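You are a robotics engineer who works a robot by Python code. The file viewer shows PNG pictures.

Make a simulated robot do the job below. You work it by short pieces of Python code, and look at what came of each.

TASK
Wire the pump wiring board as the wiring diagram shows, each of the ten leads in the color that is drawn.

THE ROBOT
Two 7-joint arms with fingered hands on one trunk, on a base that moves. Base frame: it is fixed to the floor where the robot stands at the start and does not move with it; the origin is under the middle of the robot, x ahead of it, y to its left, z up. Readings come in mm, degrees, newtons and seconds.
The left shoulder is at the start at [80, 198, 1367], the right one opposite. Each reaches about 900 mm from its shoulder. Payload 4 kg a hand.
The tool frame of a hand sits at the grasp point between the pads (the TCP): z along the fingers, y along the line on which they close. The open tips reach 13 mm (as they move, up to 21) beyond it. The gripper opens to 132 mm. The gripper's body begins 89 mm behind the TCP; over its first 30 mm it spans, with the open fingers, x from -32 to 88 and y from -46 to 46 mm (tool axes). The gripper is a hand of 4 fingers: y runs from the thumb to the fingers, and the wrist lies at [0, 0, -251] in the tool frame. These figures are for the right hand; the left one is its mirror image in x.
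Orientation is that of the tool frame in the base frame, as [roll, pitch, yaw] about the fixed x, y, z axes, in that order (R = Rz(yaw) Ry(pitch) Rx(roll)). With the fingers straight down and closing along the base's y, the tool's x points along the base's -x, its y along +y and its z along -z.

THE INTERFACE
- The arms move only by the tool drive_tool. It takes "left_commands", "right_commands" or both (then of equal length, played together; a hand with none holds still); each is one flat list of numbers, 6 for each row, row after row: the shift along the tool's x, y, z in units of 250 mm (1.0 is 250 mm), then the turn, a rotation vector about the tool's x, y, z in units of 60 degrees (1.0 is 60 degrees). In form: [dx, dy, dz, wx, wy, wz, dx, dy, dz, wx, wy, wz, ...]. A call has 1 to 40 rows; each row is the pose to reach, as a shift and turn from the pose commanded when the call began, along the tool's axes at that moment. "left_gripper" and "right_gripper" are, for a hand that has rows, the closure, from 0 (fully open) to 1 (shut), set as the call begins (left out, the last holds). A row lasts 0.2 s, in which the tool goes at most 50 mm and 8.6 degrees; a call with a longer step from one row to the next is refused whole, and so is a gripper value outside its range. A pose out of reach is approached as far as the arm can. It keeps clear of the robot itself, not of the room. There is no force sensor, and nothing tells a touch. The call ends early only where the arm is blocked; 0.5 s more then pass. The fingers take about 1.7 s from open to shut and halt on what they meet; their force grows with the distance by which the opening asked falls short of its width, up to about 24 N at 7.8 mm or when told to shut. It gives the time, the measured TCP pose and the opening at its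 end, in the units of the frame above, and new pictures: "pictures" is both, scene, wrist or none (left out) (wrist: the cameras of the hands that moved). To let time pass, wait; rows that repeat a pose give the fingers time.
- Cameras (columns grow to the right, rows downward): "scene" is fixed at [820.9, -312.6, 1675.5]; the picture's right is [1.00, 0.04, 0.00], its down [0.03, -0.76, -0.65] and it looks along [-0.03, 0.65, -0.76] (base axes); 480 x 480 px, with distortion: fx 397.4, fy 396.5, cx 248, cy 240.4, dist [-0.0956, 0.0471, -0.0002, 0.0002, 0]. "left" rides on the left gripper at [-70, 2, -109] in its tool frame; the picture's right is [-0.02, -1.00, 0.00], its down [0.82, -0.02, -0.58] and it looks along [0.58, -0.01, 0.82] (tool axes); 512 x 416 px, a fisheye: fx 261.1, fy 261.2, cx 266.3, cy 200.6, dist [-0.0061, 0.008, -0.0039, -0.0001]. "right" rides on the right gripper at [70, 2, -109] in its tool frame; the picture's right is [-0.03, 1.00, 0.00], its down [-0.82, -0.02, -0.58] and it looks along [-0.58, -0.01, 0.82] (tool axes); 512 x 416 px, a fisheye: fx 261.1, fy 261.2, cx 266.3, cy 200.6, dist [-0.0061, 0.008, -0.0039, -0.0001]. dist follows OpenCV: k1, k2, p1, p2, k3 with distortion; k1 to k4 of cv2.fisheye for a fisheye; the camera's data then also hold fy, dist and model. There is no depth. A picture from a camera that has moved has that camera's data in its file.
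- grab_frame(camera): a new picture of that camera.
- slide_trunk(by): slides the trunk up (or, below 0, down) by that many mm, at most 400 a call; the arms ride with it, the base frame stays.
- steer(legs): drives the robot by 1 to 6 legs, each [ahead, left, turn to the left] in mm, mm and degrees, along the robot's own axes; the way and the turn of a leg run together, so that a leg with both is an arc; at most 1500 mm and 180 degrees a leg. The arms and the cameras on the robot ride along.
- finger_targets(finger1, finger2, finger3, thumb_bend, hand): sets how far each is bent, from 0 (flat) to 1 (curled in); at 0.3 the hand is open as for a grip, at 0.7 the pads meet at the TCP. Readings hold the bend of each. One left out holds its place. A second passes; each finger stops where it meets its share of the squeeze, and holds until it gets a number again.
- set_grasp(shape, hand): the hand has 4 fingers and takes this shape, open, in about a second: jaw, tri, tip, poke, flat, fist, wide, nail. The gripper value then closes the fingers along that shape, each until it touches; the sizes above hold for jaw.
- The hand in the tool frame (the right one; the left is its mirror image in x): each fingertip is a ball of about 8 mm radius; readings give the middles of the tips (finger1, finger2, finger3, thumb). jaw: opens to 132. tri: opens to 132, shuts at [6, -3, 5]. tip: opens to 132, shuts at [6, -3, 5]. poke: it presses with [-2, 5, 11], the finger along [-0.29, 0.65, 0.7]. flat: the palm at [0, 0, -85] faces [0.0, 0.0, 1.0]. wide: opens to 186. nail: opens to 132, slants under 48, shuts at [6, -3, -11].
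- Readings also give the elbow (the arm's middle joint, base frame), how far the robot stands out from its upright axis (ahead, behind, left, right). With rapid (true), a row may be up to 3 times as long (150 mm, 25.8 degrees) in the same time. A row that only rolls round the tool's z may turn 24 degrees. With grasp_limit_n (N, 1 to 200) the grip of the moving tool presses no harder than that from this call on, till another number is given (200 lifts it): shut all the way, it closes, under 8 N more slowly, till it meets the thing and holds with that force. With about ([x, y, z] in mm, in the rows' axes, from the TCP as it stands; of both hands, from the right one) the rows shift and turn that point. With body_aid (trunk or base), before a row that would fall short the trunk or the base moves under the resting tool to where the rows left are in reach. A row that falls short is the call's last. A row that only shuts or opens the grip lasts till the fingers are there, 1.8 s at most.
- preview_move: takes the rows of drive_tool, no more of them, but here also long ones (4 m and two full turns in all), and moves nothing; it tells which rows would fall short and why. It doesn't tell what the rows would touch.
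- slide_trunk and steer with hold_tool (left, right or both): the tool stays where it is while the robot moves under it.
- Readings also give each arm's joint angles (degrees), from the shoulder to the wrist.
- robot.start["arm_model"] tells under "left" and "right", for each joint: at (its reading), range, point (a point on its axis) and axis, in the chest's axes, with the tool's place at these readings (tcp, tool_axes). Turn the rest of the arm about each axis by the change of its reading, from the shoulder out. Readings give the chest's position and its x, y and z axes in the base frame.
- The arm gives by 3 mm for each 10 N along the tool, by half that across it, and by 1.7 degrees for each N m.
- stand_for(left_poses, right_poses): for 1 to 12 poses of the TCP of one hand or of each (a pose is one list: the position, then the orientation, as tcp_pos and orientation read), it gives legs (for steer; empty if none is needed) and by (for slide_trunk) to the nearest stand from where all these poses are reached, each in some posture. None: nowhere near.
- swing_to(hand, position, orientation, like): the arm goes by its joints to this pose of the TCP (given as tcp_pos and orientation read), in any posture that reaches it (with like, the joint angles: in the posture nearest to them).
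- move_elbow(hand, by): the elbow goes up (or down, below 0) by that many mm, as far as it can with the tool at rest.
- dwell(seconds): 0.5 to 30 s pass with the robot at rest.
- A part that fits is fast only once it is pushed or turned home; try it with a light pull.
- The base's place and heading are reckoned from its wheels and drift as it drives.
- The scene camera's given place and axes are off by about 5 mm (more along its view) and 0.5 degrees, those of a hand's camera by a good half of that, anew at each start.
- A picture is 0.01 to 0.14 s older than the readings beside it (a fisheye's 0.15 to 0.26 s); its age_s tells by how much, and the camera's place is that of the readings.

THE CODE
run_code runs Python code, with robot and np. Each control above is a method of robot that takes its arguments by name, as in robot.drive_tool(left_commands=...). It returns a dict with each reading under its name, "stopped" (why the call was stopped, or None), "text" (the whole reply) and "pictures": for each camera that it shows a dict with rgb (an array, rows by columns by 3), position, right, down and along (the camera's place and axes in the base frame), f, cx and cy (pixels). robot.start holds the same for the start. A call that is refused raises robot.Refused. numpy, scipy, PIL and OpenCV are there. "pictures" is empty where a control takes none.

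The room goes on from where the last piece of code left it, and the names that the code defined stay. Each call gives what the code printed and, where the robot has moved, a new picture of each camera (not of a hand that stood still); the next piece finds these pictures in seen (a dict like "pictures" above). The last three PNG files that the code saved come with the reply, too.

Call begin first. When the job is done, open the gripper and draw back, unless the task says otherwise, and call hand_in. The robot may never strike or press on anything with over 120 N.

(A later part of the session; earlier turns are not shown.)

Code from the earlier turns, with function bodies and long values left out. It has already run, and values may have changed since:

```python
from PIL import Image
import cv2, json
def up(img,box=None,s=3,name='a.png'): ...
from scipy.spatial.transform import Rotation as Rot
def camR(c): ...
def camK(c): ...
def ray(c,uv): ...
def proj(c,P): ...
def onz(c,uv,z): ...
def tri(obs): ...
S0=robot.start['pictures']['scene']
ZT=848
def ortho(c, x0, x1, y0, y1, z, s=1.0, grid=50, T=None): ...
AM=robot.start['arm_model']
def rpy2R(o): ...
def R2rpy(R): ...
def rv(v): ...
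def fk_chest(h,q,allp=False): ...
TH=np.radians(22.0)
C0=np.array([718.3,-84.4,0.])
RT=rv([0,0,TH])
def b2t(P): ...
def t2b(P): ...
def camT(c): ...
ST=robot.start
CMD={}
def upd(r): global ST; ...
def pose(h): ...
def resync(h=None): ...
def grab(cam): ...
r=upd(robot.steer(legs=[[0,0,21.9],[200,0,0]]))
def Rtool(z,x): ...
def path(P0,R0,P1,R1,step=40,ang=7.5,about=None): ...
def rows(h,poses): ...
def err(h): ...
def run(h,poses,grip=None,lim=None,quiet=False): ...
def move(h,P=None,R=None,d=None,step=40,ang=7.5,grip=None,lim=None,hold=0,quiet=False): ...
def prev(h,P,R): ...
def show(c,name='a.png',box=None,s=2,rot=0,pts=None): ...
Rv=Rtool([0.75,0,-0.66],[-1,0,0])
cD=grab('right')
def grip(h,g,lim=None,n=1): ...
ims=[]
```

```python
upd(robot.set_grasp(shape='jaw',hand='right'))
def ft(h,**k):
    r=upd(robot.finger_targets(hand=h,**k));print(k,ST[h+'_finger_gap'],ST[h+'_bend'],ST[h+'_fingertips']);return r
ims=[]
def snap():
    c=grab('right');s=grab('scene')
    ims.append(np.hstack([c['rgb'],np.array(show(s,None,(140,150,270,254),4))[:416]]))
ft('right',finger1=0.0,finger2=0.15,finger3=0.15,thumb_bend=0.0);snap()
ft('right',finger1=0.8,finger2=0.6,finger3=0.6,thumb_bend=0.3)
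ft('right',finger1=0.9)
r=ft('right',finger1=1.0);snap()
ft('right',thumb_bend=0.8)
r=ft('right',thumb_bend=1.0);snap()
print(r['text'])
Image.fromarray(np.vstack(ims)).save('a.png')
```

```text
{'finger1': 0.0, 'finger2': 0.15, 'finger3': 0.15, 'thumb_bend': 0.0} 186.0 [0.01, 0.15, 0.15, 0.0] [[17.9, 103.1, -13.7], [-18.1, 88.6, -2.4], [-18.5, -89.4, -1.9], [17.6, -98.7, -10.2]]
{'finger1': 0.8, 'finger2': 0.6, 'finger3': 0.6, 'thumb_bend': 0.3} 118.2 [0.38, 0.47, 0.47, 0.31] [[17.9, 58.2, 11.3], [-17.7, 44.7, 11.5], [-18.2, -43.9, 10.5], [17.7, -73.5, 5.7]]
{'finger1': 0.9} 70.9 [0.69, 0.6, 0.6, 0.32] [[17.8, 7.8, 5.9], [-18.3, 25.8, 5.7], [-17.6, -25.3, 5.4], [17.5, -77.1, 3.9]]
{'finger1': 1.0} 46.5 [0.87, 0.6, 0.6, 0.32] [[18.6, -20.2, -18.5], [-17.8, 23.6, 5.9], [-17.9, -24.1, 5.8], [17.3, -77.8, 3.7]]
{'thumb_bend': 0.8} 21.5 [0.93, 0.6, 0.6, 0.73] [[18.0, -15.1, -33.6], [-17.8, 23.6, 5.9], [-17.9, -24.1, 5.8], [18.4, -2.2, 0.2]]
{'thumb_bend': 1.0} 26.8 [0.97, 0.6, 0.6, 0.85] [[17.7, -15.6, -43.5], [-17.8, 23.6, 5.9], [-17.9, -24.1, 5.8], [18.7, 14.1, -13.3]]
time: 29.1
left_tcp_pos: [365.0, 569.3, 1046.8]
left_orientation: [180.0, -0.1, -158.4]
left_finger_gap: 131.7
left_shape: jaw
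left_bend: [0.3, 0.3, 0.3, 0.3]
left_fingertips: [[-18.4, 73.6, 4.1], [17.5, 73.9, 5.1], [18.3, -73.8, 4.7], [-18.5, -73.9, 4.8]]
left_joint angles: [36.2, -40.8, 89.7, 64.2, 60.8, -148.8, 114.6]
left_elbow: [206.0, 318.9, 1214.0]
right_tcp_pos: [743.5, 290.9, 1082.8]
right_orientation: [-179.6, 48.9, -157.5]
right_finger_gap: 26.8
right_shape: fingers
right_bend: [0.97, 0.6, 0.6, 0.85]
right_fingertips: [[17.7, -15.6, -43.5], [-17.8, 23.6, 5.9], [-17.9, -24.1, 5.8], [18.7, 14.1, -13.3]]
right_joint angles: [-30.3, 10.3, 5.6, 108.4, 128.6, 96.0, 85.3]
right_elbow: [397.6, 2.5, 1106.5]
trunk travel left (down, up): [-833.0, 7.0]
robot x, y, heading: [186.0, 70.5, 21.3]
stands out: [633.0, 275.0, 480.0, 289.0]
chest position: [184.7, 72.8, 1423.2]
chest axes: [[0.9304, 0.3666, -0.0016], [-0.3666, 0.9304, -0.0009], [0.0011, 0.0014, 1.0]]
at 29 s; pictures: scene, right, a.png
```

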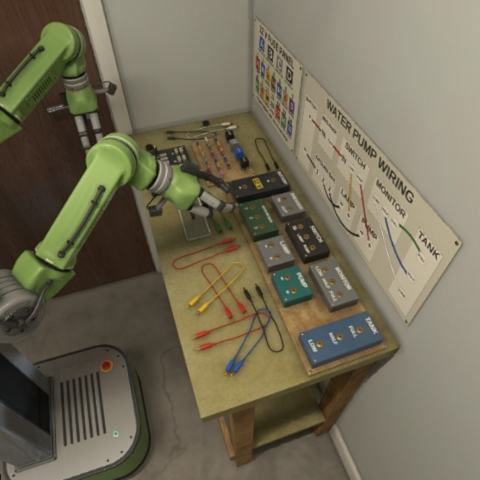

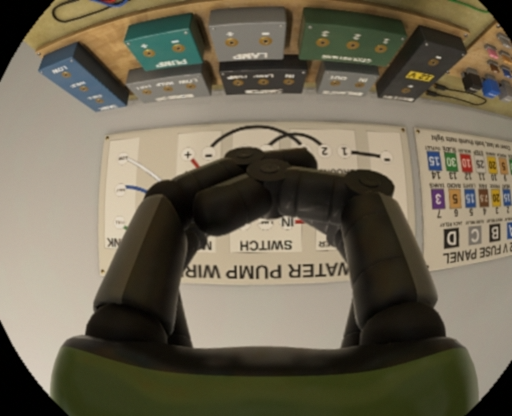

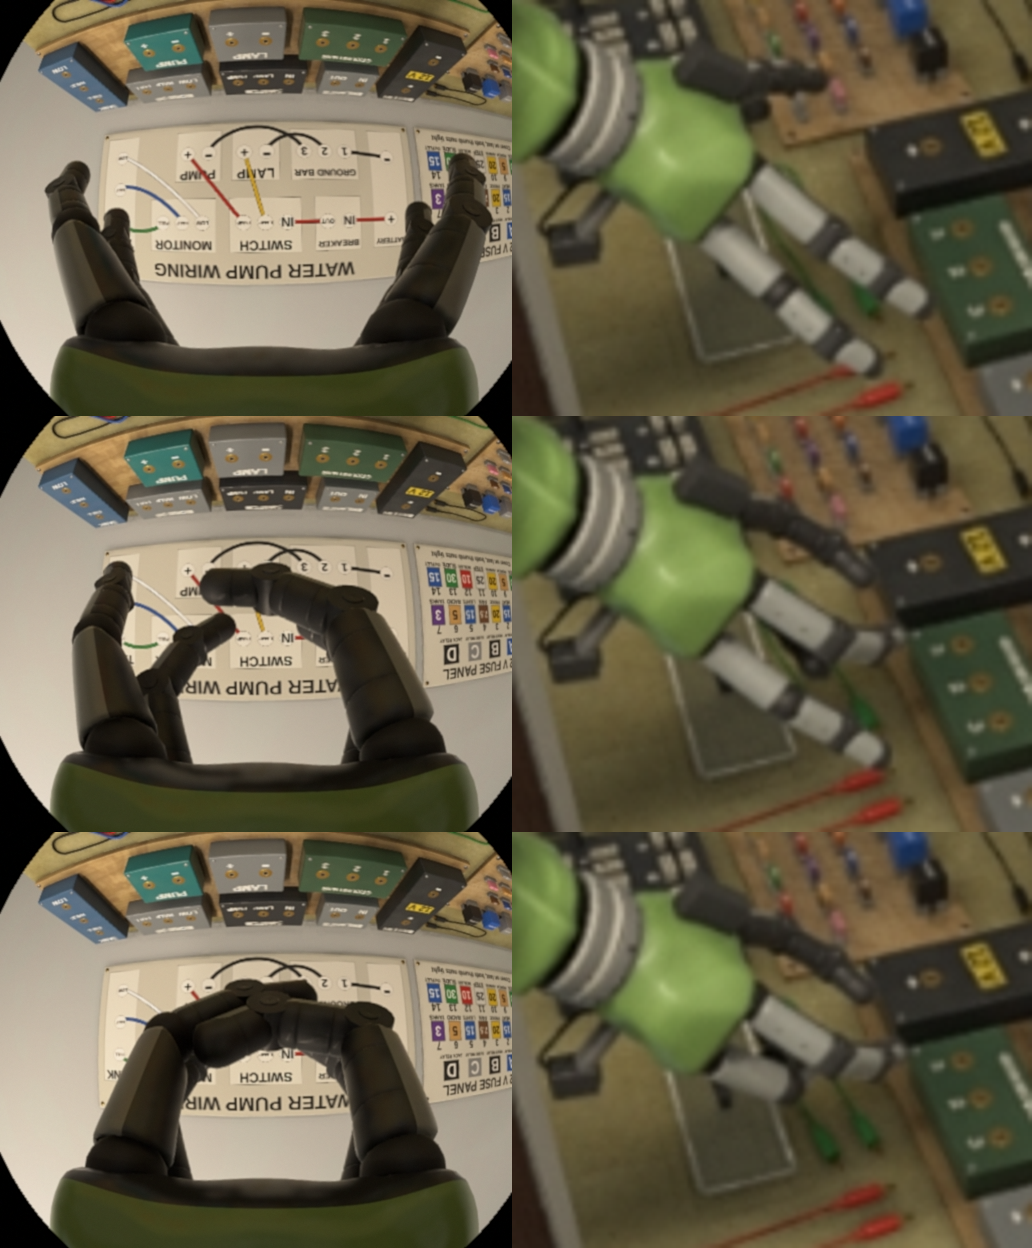

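```python
ft('right',thumb_bend=0.3);ft('right',finger1=0.3,finger2=0.3,finger3=0.3)
upd(robot.set_grasp(shape='jaw',hand='right'));resync()
def Rh(h,az,tilt):
    """fingers point down, leaned by tilt toward azimuth az (deg); camera on the upper side (toward az) for tilt>0"""
    a=np.array([np.cos(np.radians(az)),np.sin(np.radians(az)),0]);t=np.radians(tilt)
    z=a*np.sin(t)+np.array([0,0,-np.cos(t)]);c=a*np.cos(t)+np.array([0,0,np.sin(t)])
    return Rtool(z,c if h=='right' else -c)
def shot(h):
    robot.dwell(seconds=0.5);r=upd(robot.grab_frame(camera=h));c=camT(r['pictures'][h]);c['tool']=pose(h);c['hand']=h;return c
move('right',[150,300,1000],Rh('right',180,0))
move('right',[100,230,920],Rh('right',180,0))
c1=shot('right');show(c1,'a.png',s=2.5,rot=180)
print(robot.grab_frame(camera='right').keys())
```

```text
{'thumb_bend': 0.3} 54.6 [1.0, 0.6, 0.6, 0.29] [[18.1, -21.6, -44.4], [-17.8, 23.6, 5.9], [-17.9, -24.1, 5.8], [17.1, -68.6, 7.4]]
{'finger1': 0.3, 'finger2': 0.3, 'finger3': 0.3} 60.9 [0.8, 0.38, 0.38, 0.32] [[17.9, -0.5, -15.3], [-18.5, 60.6, 7.4], [-17.7, -59.4, 7.0], [17.8, -74.0, 5.7]]
right at [151.79 300.41 999.1 ] err [ 1.79  0.41 -0.9 ] [-0.2  0.  -0.5] gap 132.1 q [-17.2, 34.4, 6.2, 69.7, 124.2, 142.4, 51.4]
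right at [ 98.49 230.7  920.8 ] err [-1.51  0.7   0.8 ] [-0.1 -0.1 -0.5] gap 132.1 q [-10.8, 20.0, 4.6, 80.8, 130.9, 133.1, 51.7]
dict_keys(['stopped', 'text', 'taken', 'pictures'])
at 36 s; pictures: scene, right, a.png
```

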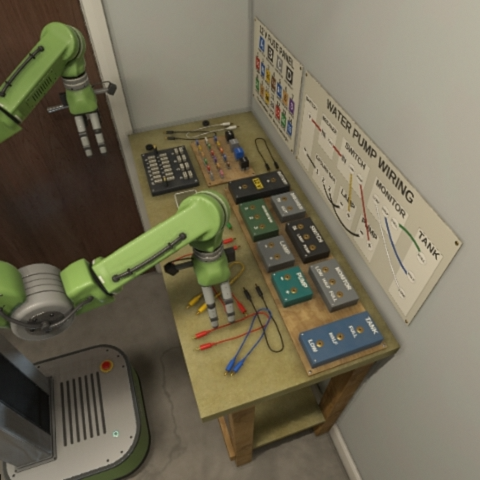

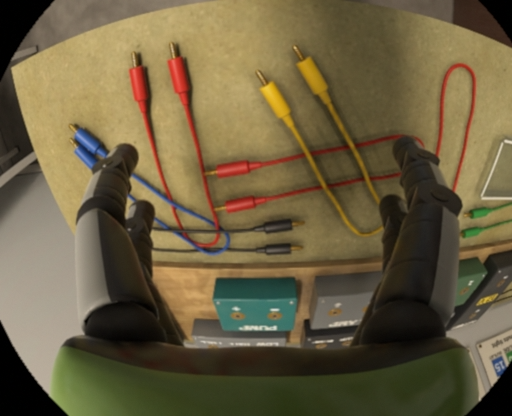

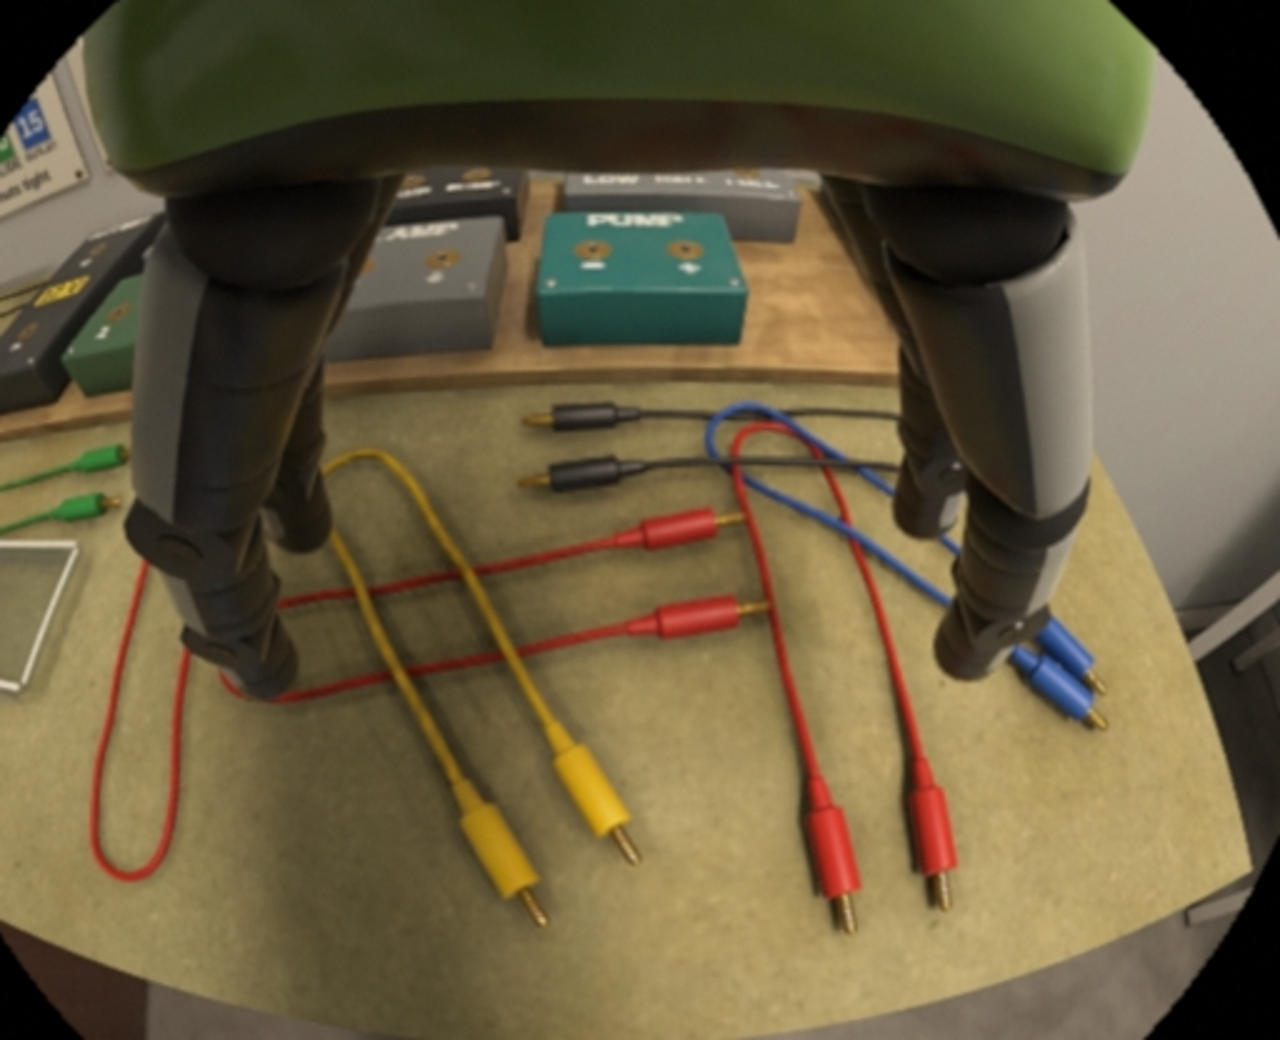

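```python
Image.fromarray(ortho(c1,0,260,20,420,ZT+6,3.5,20)).save('a.png')
Image.fromarray(ortho(c1,10,110,140,320,ZT+6,8,10)).save('b.png')
```

```text
at 36 s; pictures: a.png, b.png
```

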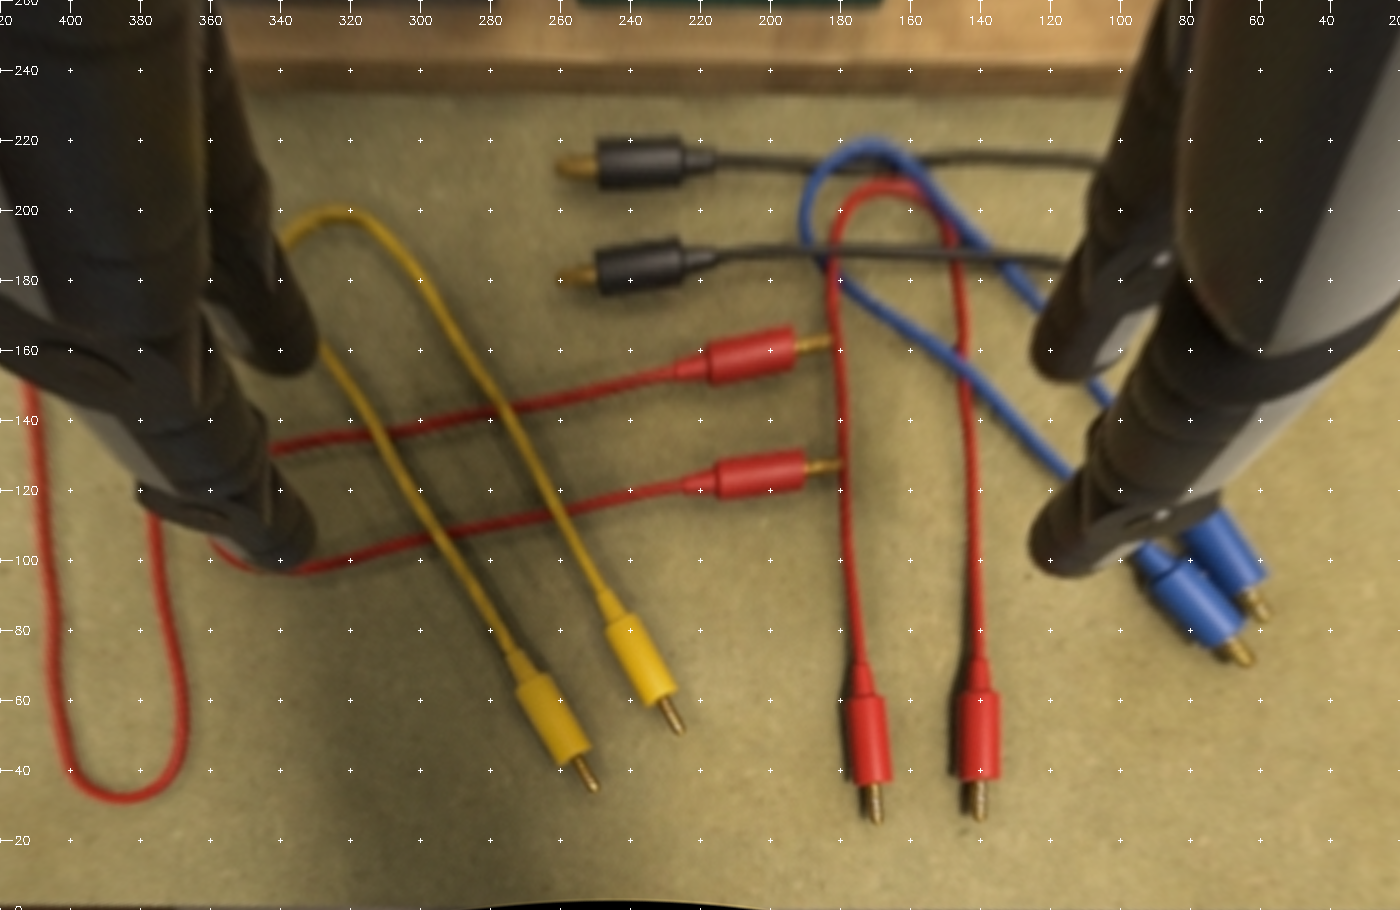

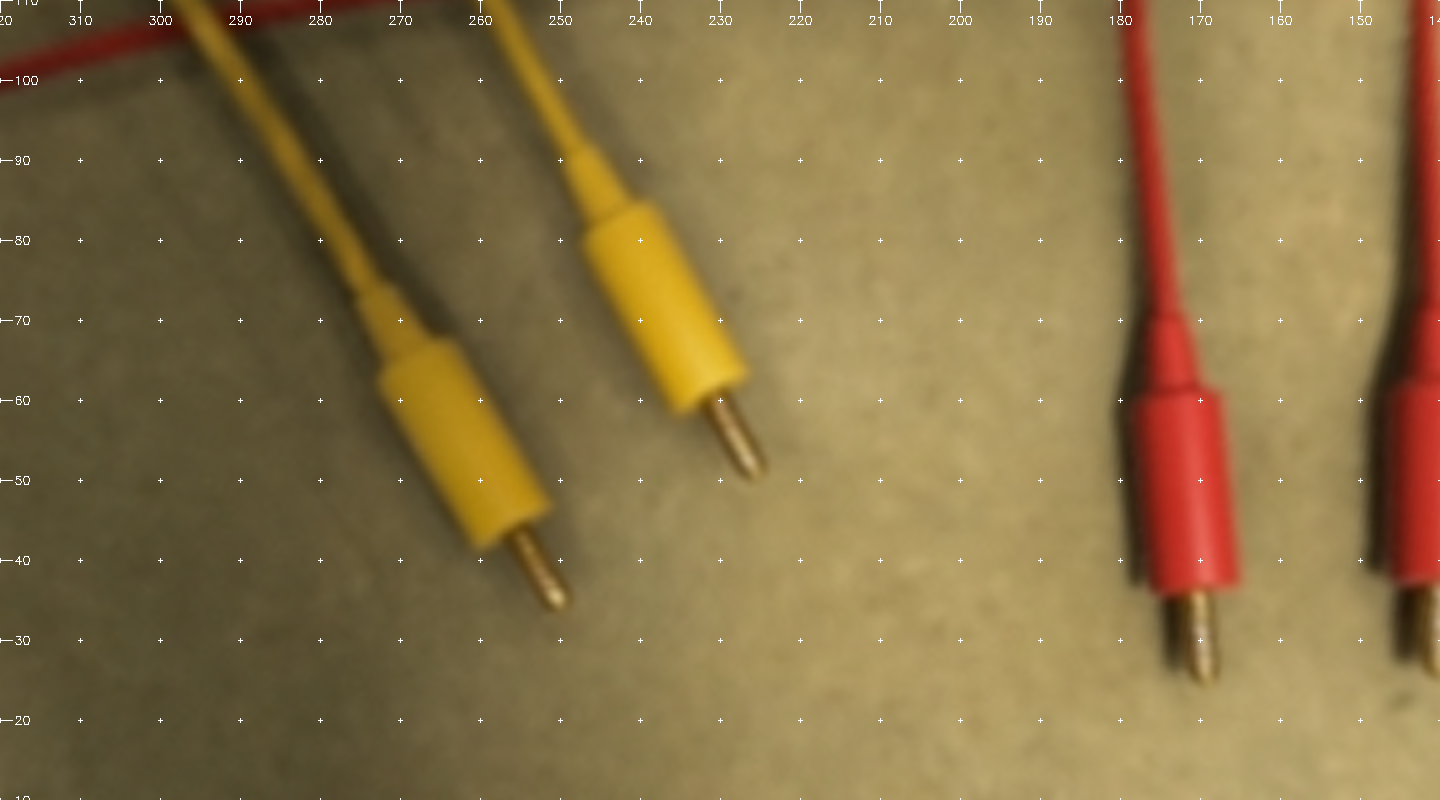

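```python
resync()
V=[]
move('right',[150,230,1000],Rh('right',180,0),quiet=True)
for P,az,t in [([290,230,950],180,0),([290,400,950],180,0),([290,560,960],200,0),([290,90,950],170,0)]:
    resync('right');move('right',P,Rh('right',az,t));V.append(shot('right'))
Image.fromarray(np.vstack([np.hstack([V[0]['rgb'],V[1]['rgb']]),np.hstack([V[2]['rgb'],V[3]['rgb']])])).save('a.png')
show(V[0],'b.png',(180,20,340,180),6,180)
```

```text
!! short right [-38.54   2.64  13.4 ] [ 0.  -0.1  0. ]
time: 38.4
left_tcp_pos: [364.9, 568.4, 1047.4]
left_orientation: [180.0, -0.1, -158.4]
left_finger_gap: 131.7
left_shape: jaw
left_bend: [0.3, 0.3, 0.3, 0.3]
left_fingertips: [[-18.4, 73.6, 4.1], [17.5, 73.9, 5.1], [18.3, -73.8, 4.7], [-18.5, -73.9, 4.8]]
left_joint angles: [36.3, -41.3, 90.2, 64.3, 61.1, -149.1, 114.7]
left_elbow: [206.4, 317.0, 1212.9]
right_tcp_pos: [864.3, 225.5, 963.4]
right_orientation: [180.0, 0.1, -158.0]
right_finger_gap: 132.1
right_shape: jaw
right_bend: [0.3, 0.3, 0.3, 0.3]
right_fingertips: [[17.3, 74.3, 5.2], [-18.2, 74.6, 5.3], [-18.4, -73.9, 4.8], [18.1, -73.5
right at [251.46 232.64 963.4 ] err [0. 0. 0.] [0. 0. 0.] gap 132.1 q [-8.4, 71.1, -13.0, 21.0, 151.6, 94.6, 69.4]
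!! short right [ -39.59 -163.81   14.2 ] [ 0.  -0.1  0. ]
time: 39.5
left_tcp_pos: [365.2, 568.6, 1047.2]
left_orientation: [180.0, -0.1, -158.4]
left_finger_gap: 131.7
left_shape: jaw
left_bend: [0.3, 0.3, 0.3, 0.3]
left_fingertips: [[-18.4, 73.6, 4.1], [17.5, 73.9, 5.1], [18.3, -73.8, 4.7], [-18.5, -73.9, 4.8]]
left_joint angles: [36.3, -41.3, 90.2, 64.3, 61.1, -149.1, 114.7]
left_elbow: [206.4, 317.0, 1212.9]
right_tcp_pos: [862.0, 228.4, 964.2]
right_orientation: [180.0, 0.1, -158.0]
right_finger_gap: 132.1
right_shape: jaw
right_bend: [0.3, 0.3, 0.3, 0.3]
right_fingertips: [[17.3, 74.3, 5.2], [-18.2, 74.6, 5.3], [-18.4, -73.9, 4.8], [18.1, -73.5
right at [250.41 236.19 964.2 ] err [0. 0. 0.] [0. 0. 0.] gap 132.1 q [-8.8, 71.1, -12.8, 20.9, 151.6, 94.5, 69.9]
!! short right [ -39.81 -317.68    4.6 ] [  0.    0.  -19.9]
time: 40.5
left_tcp_pos: [365.1, 568.7, 1047.2]
left_orientation: [180.0, -0.1, -158.4]
left_finger_gap: 131.7
left_shape: jaw
left_bend: [0.3, 0.3, 0.3, 0.3]
left_fingertips: [[-18.4, 73.6, 4.1], [17.5, 73.9, 5.1], [18.3, -73.8, 4.7], [-18.5, -73.9, 4.8]]
left_joint angles: [36.3, -41.3, 90.2, 64.3, 61.1, -149.1, 114.7]
left_elbow: [206.4, 317.0, 1212.9]
right_tcp_pos: [859.5, 234.0, 964.6]
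right_orientation: [180.0, 0.0, -157.9]
right_finger_gap: 132.1
right_shape: jaw
right_bend: [0.3, 0.3, 0.3, 0.3]
right_fingertips: [[17.3, 74.3, 5.2], [-18.2, 74.6, 5.3], [-18.4, -73.9, 4.8], [18.1, -73.5
right at [250.19 242.32 964.6 ] err [0. 0. 0.] [0. 0. 0.] gap 132.1 q [-9.4, 71.0, -12.7, 21.0, 151.5, 94.7, 70.3]
!! short right [-38.   142.64  12.  ] [ 0.49 -0.15  9.5 ]
time: 41.7
left_tcp_pos: [365.3, 568.5, 1047.3]
left_orientation: [180.0, -0.1, -158.4]
left_finger_gap: 131.7
left_shape: jaw
left_bend: [0.3, 0.3, 0.3, 0.3]
left_fingertips: [[-18.4, 73.6, 4.1], [17.5, 73.9, 5.1], [18.3, -73.8, 4.7], [-18.5, -73.9, 4.8]]
left_joint angles: [36.3, -41.2, 89.9, 64.4, 60.9, -148.9, 114.5]
left_elbow: [206.4, 317.0, 1212.9]
right_tcp_pos: [864.8, 225.7, 962.0]
right_orientation: [179.5, 0.1, -158.5]
right_finger_gap: 132.1
right_shape: jaw
right_bend: [0.3, 0.3, 0.3, 0.3]
right_fingertips: [[17.3, 74.3, 5.2], [-18.2, 74.6, 5.3], [-18.4, -73.9, 4.8], [18.1, -73.5
right at [252.   232.64 962.  ] err [0. 0. 0.] [0. 0. 0.] gap 132.1 q [-8.3, 70.9, -12.8, 20.8, 152.3, 94.0, 70.0]
at 42 s; pictures: scene, right, a.png, b.png
```

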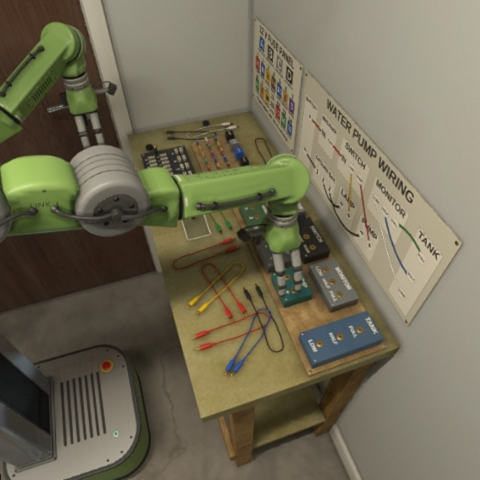

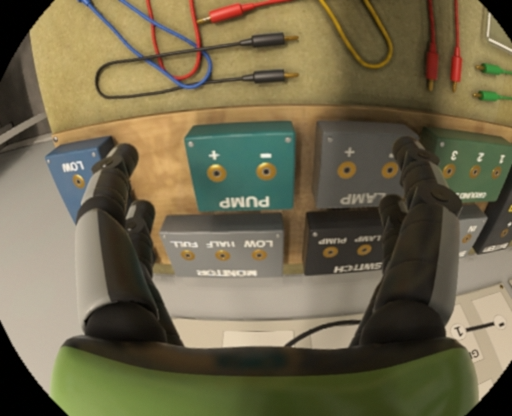

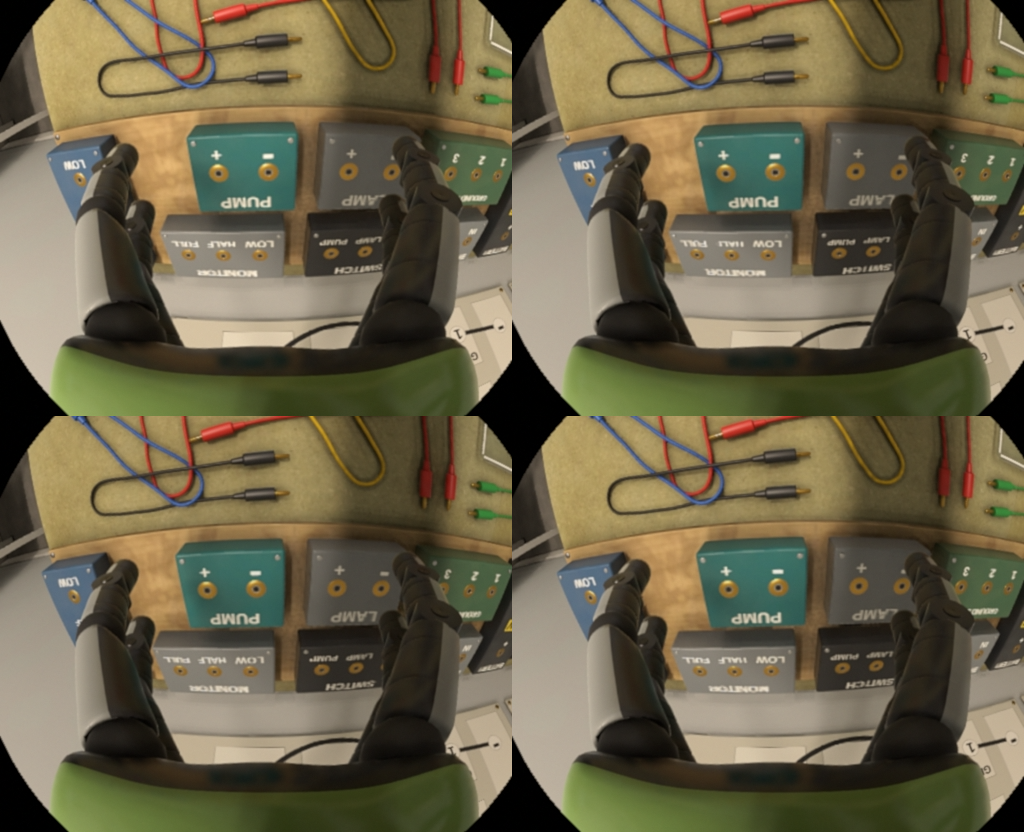

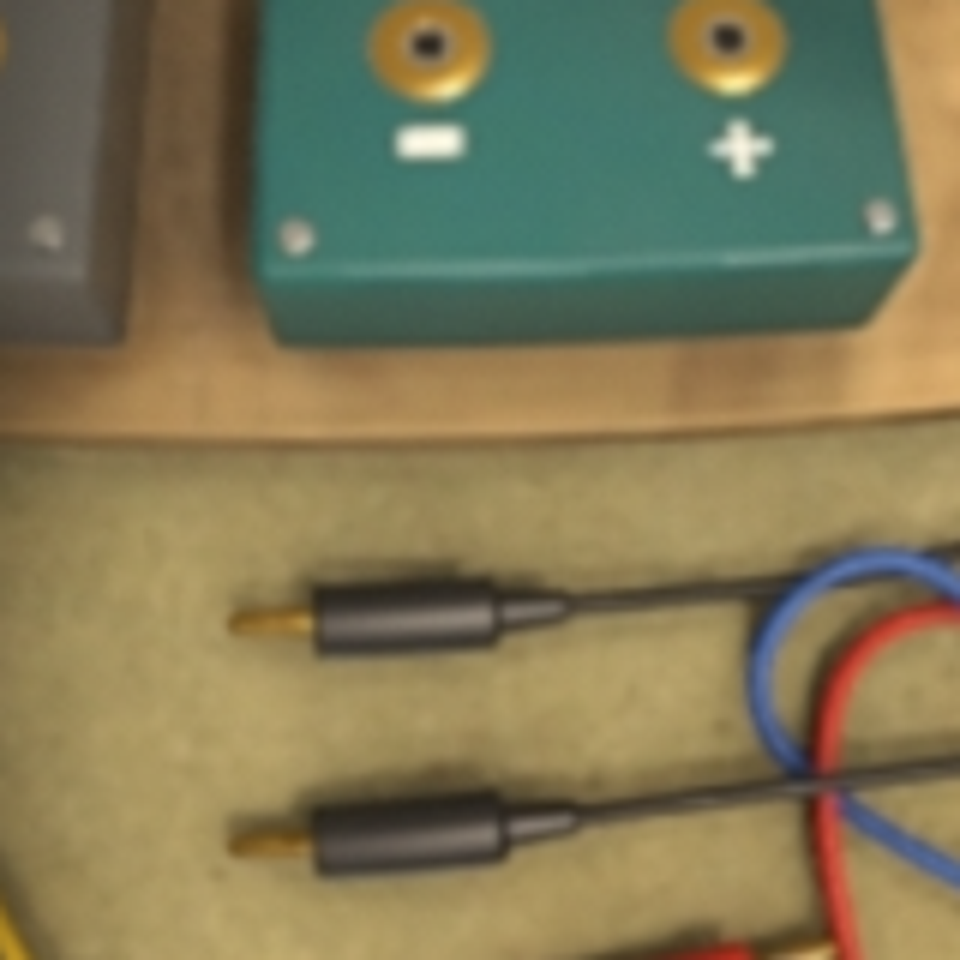

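```python
class Short(Exception): pass
def run(h,poses,grip=None,lim=None,quiet=False,tol=9):
    while poses:
        ch=poses[:40];poses=poses[40:]
        for i,(P,R) in enumerate(ch):
            if np.linalg.norm(Rot.from_matrix(CMD[h][1].T@R).as_rotvec())>np.radians(150):
                poses=ch[i:]+poses;ch=ch[:i];break
        kw={h+'_commands':rows(h,ch)}
        if grip is not None: kw[h+'_gripper']=float(grip)
        if lim is not None: kw['grasp_limit_n']=lim
        r=upd(robot.drive_tool(**kw));CMD[h]=ch[-1]
        e,a=err(h)
        if r.get('stopped') or np.linalg.norm(e)>tol or np.linalg.norm(a)>4:
            print('!! short',h,pose(h)[0],e,a,ST[h+'_joint angles']);print([l for l in r['text'].split('\n') if not l.startswith(('left_','right_','chest','time','trunk t','robot x','stands'))]);resync(h);raise Short()
    if not quiet: print(h,'at',pose(h)[0],'err',*err(h),'gap',ST[h+'_finger_gap'],'q',ST[h+'_joint angles'])
    return True
resync();move('right',[100,200,1020],Rh('right',180,0))
r=upd(robot.steer(legs=[[115,0,0.6]]));resync()
print(b2t(ST['chest position']),ST['robot x, y, heading'],pose('right')[0],pose('left')[0])
```

```text
right at [  99.54  199.11 1021.4 ] err [-0.46 -0.89  1.4 ] [-0.3 -0.4  0.1] gap 132.1 q [-7.0, 11.5, 29.6, 76.2, 109.5, 159.5, 26.1]
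[-315.95  345.84 1432.6 ] [292.0, 115.2, 22.3] [ 218.49  204.44 1022.  ] [  31.32  741.67 1048.7 ]
at 47 s; pictures: scene, right, left
```

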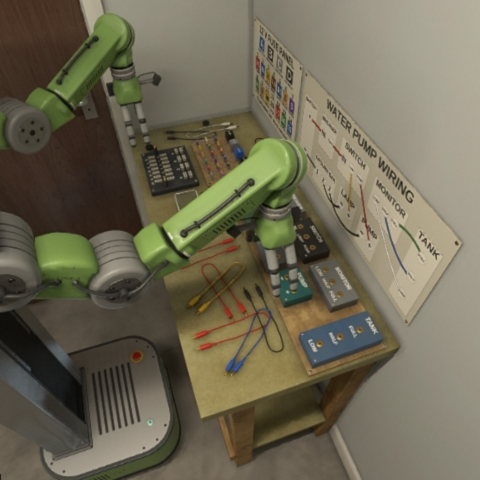

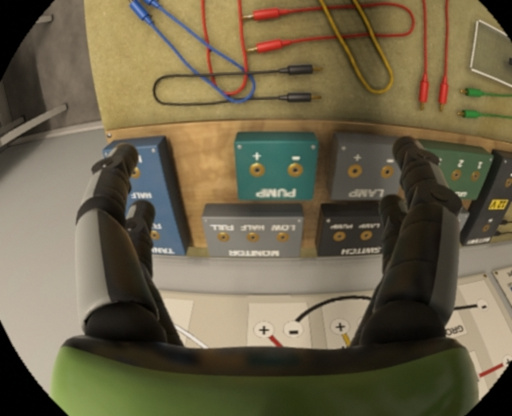

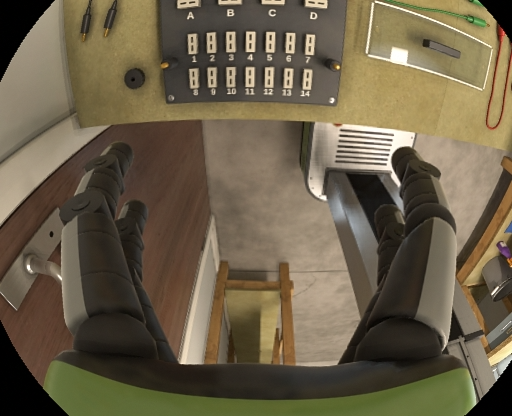

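```python
from scipy.optimize import least_squares
def chest(): return b2t(ST['chest position']),RT.T@np.array(ST['chest axes']).T
def fkT(h,q,dz=0):
    c,Rc=chest();P,R,pts,ax=fk_chest(h,q,True);c=c+[0,0,dz]
    return c+Rc@P,Rc@R,pts@Rc.T+c
def ik(h,P,R,q0=None,dz=0,w=0.02):
    q0=np.array(ST[h+'_joint angles'] if q0 is None else q0,float);rg=np.array(AM[h]['range'])
    lo,hi=rg[:,0]+2,rg[:,1]-2
    def f(q):
        p,r,_=fkT(h,q,dz)
        return np.r_[p-P,np.degrees(Rot.from_matrix(r@R.T).as_rotvec())*3,(q-q0)*w]
    s=least_squares(f,np.clip(q0,lo+.1,hi-.1),bounds=(lo,hi),max_nfev=60)
    return s.x,np.linalg.norm(s.fun[:6])
def okpath(h,P,R):
    t=prev(h,P,R);good=t.startswith('every row is in reach')
    if not good: print('PREVIEW:',t[:500])
    return good
def go(h,P=None,R=None,**k):
    resync(h)
    P=CMD[h][0] if P is None else np.array(P,float);R=CMD[h][1] if R is None else R
    if not okpath(h,P,R): raise Short()
    return move(h,P,R,**k)
upd(robot.slide_trunk(by=-60));resync()
print(pose('left')[0],pose('right')[0],chest()[0])
V=[]
for P,az,t in [([300,90,960],180,0),([310,230,960],180,0),([310,400,960],180,0)]:
    go('right',P,Rh('right',az,t));V.append(shot('right'))
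Image.fromarray(np.hstack([v['rgb'] for v in V])).save('a.png')
```

```text
[ 28.83 743.   989.3 ] [217.12 204.78 962.8 ] [-318.85  346.15 1373.7 ]
right at [302.7   88.77 957.7 ] err [ 2.7  -1.23 -2.3 ] [ 0.3  0.1 -0.1] gap 132.1 q [6.5, 35.1, 11.3, 62.1, 126.9, 139.3, 30.5]
right at [307.89 232.71 964.2 ] err [-2.11  2.71  4.2 ] [-0.2 -0.1 -0. ] gap 132.1 q [-8.7, 37.9, 9.4, 61.0, 127.0, 138.4, 46.0]
right at [311.05 399.9  959.2 ] err [ 1.05 -0.1  -0.8 ] [-0.2 -0.   0. ] gap 132.1 q [-24.4, 56.4, -2.7, 42.9, 139.4, 119.1, 74.2]
at 54 s; pictures: scene, right, left, a.png
```

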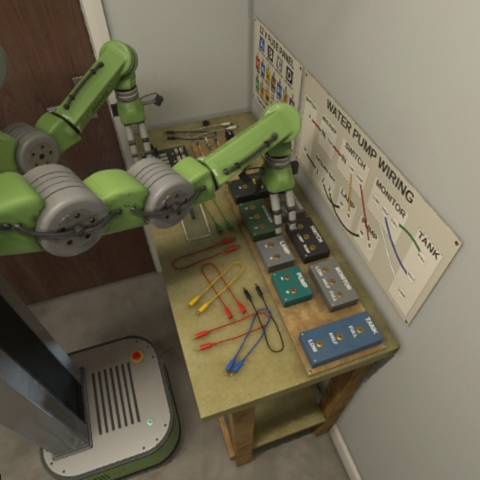

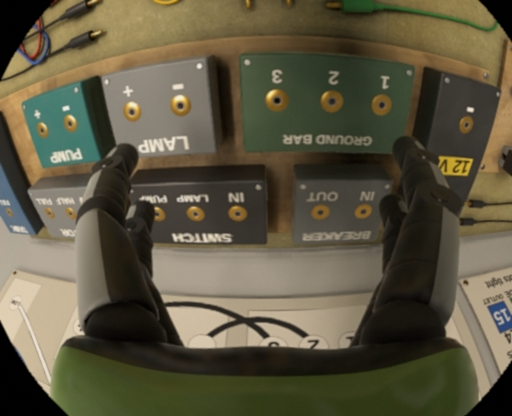

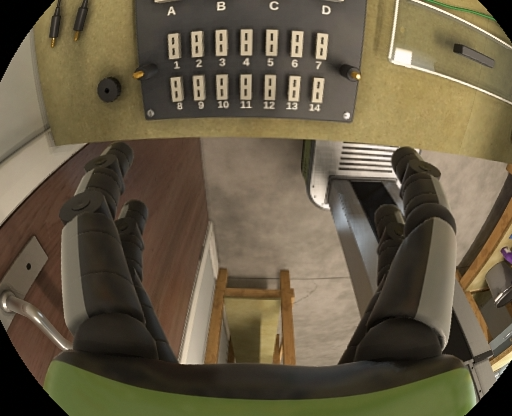

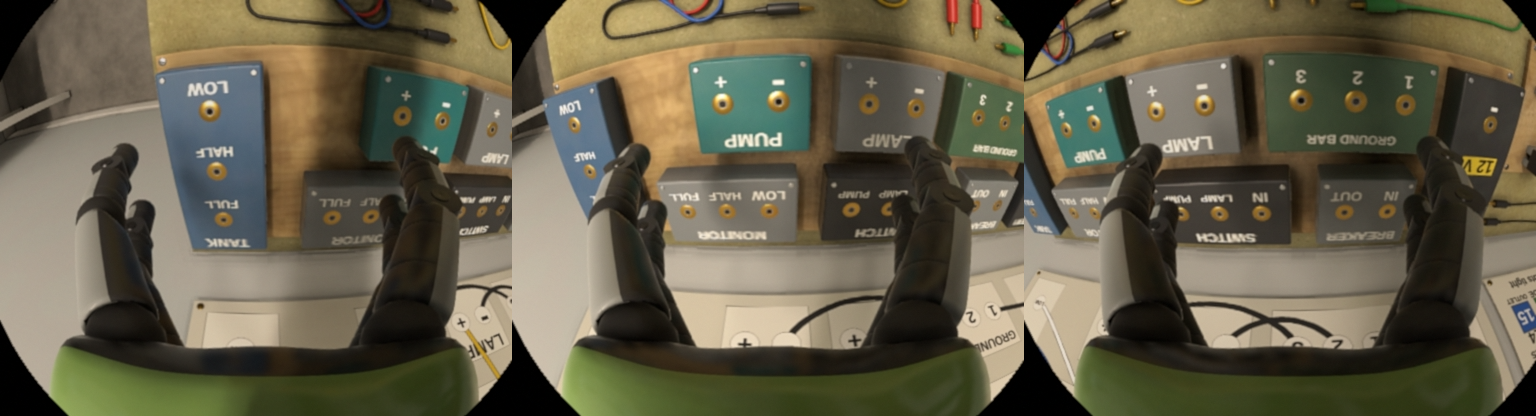

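```python
def shot(h,w=0.7):
    upd(robot.dwell(seconds=w));r=robot.grab_frame(camera=h);c=camT(r['pictures'][h]);c['tool']=pose(h);c['hand']=h;return c
for v in V:
    P,R=v['tool'];print(R.T@(v['position']-P),np.degrees(Rot.from_matrix(R.T@camR(v)).as_rotvec()))
V=[]
def Rlean(h,az,tilt):
    "fingers lean toward az; camera on the lower side"
    return Rh(h,az+180,-tilt)
for P,R in [([310,400,960],Rh('right',180,0)),([330,540,970],Rlean('right',30,20)),([330,450,950],Rlean('right',70,20)),([340,330,950],Rlean('right',0,20)),([300,250,950],Rlean('right',60,10)),([320,150,950],Rlean('right',-40,15)),([300,90,960],Rh('right',180,0))]:
    go('right',P,R,quiet=True);p0=pose('right')[0];V.append(shot('right'));v=V[-1]
    P,R=v['tool'];print(p0,P,R.T@(v['position']-P),np.degrees(Rot.from_matrix(R.T@camR(v)).as_rotvec()),ST['right_joint angles'])
def tile(cs,n=3,name='a.png'):
    ims=[np.array(c) if not isinstance(c,dict) else c['rgb'] for c in cs]
    H=max(i.shape[0] for i in ims);W=max(i.shape[1] for i in ims)
    ims=[np.pad(i,((0,H-i.shape[0]),(0,W-i.shape[1]),(0,0))) for i in ims]
    n=min(n,len(ims))
    while len(ims)%n: ims.append(np.zeros_like(ims[0]))
    Image.fromarray(np.vstack([np.hstack(ims[i:i+n]) for i in range(0,len(ims),n)])).save(name)
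tile(V[1:],3)
```

```text
[  70.42    1.21 -109.17] [-27.4  -28.24  87.96]
[  69.83    1.16 -109.53] [-27.41 -28.05  88.24]
[  69.82    0.87 -108.2 ] [-27.52 -28.1   88.26]
[311.33 399.78 959.8 ] [311.28 399.91 959.6 ] [  70.91    0.94 -108.13] [-27.25 -28.08  88.38] [-24.4, 56.2, -2.5, 43.2, 139.2, 119.4, 74.0]
[328.51 540.28 970.  ] [328.66 540.11 970.1 ] [  70.72    0.99 -109.55] [-27.43 -28.07  88.31] [-34.9, 56.9, -4.2, 43.8, 151.3, 91.4, 68.2]
[326.78 447.9  949.9 ] [326.76 448.12 950.  ] [  70.05    0.35 -108.67] [-27.39 -28.03  88.39] [-21.9, 47.3, 0.5, 51.4, 162.8, 102.9, 10.3]
[342.3  328.28 947.  ] [342.37 328.46 947.3 ] [  68.12    1.55 -109.21] [-27.49 -28.01  88.18] [-19.9, 33.2, 6.0, 68.6, 138.6, 108.0, 74.7]
[300.22 252.42 953.4 ] [300.35 252.47 953.5 ] [  71.07    2.34 -107.75] [-27.41 -28.04  88.19] [-7.0, 28.0, 15.6, 66.6, 141.2, 130.2, -7.8]
[319.23 149.72 946.6 ] [319.25 149.49 946.6 ] [  68.97    1.15 -107.59] [-27.47 -28.26  88.3 ] [-4.6, 28.4, 9.7, 72.5, 126.3, 123.8, 88.7]
[299.    90.05 960.8 ] [299.04  90.14 960.7 ] [  68.88   -0.03 -107.98] [-27.33 -28.04  88.35] [6.4, 33.0, 15.6, 60.8, 125.5, 140.7, 29.8]
at 72 s; pictures: scene, right, a.png
```

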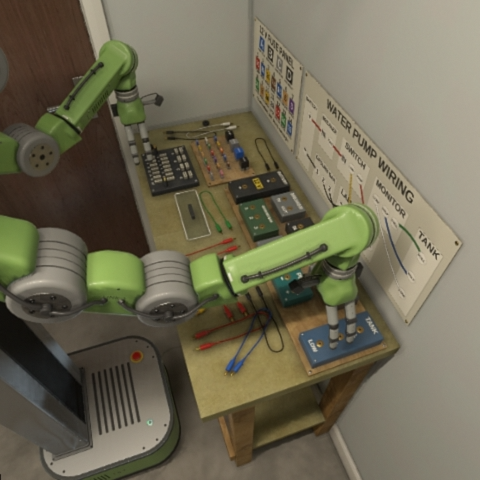

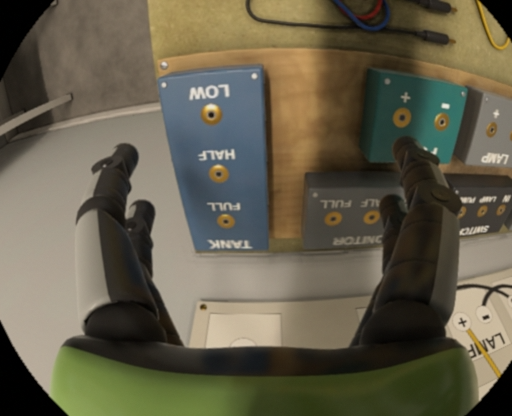

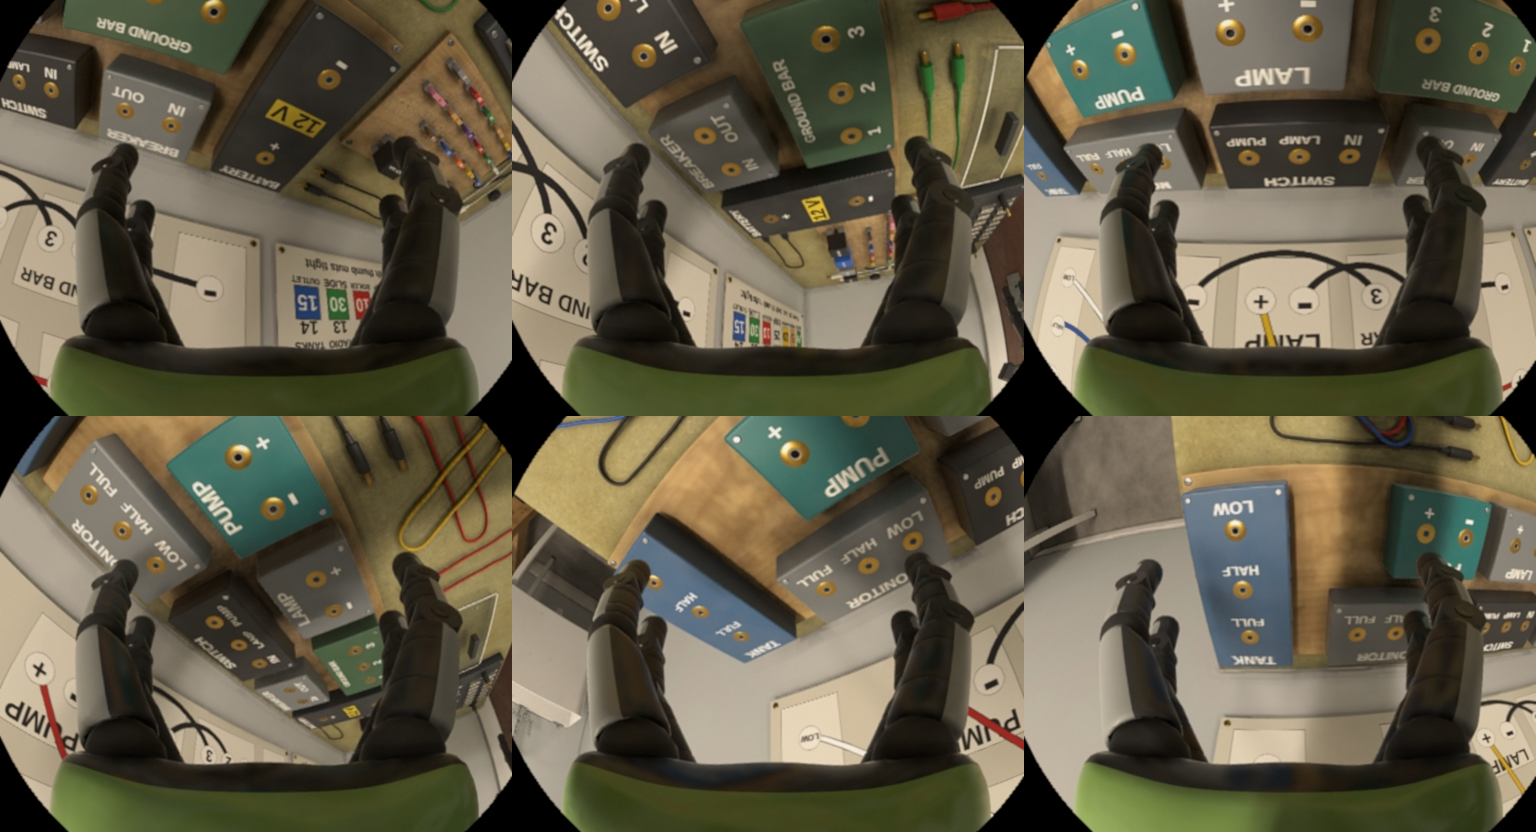

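```python
S0t=camT(S0)
px={'B+':(613,321),'B-':(497,347),'BrIN':(657,395),'BrOUT':(680,433),'SwIN':(720,506),'SwL':(745,547),'SwP':(770,589),
'MLOW':(822,679),'MHALF':(849,727),'MFULL':(879,778),'TFULL':(959,919),'THALF':(880,946),'TLOW':(799,974),
'G1':(529,429),'G2':(547,467),'G3':(567,507),'L-':(605,580),'L+':(628,627),'P-':(668,708),'P+':(695,762)}
pxs={k:(120+v[0]/4-.5,100+v[1]/4-.5) for k,v in px.items()}
print(tri([(V[0],(277,100)),(V[2],(314,39)),(V[3],(404,41))]))
print(tri([(V[6],(211,114)),(S0t,pxs['TLOW'])]))
SK={k:onz(S0t,v,888) for k,v in pxs.items()}
for k in SK: print(k,SK[k])
tile([show(v,None,s=1,pts=list(SK.values())) for v in V[:6]],3)
```

```text
(array([283.72, 406.87, 889.69]), [array([0.3, 2.3]), array([1.3, 0.1]), array([-0.6, -1.8])])
(array([276.37,  52.22, 900.38]), [array([ 0. , -0.6]), array([ 0.2, -0.1])])
B+ [381.85 582.3  888.  ]
B- [290.34 583.62 888.  ]
BrIN [381.72 497.13 888.  ]
BrOUT [381.97 456.2  888.  ]
SwIN [379.81 383.36 888.  ]
SwL [380.28 344.42 888.  ]
SwP [380.4  306.37 888.  ]
MLOW [379.8  230.42 888.  ]
MHALF [379.13 192.68 888.  ]
MFULL [379.2  154.11 888.  ]
TFULL [378.    56.51 888.  ]
THALF [329.08  56.93 888.  ]
TLOW [280.2   57.04 888.  ]
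G1 [283.53 494.99 888.  ]
G2 [282.65 456.07 888.  ]
G3 [282.44 416.66 888.  ]
L- [283.01 348.76 888.  ]
L+ [282.5  308.04 888.  ]
P- [281.9  242.14 888.  ]
P+ [281.73 200.9  888.  ]
at 72 s; pictures: a.png
```

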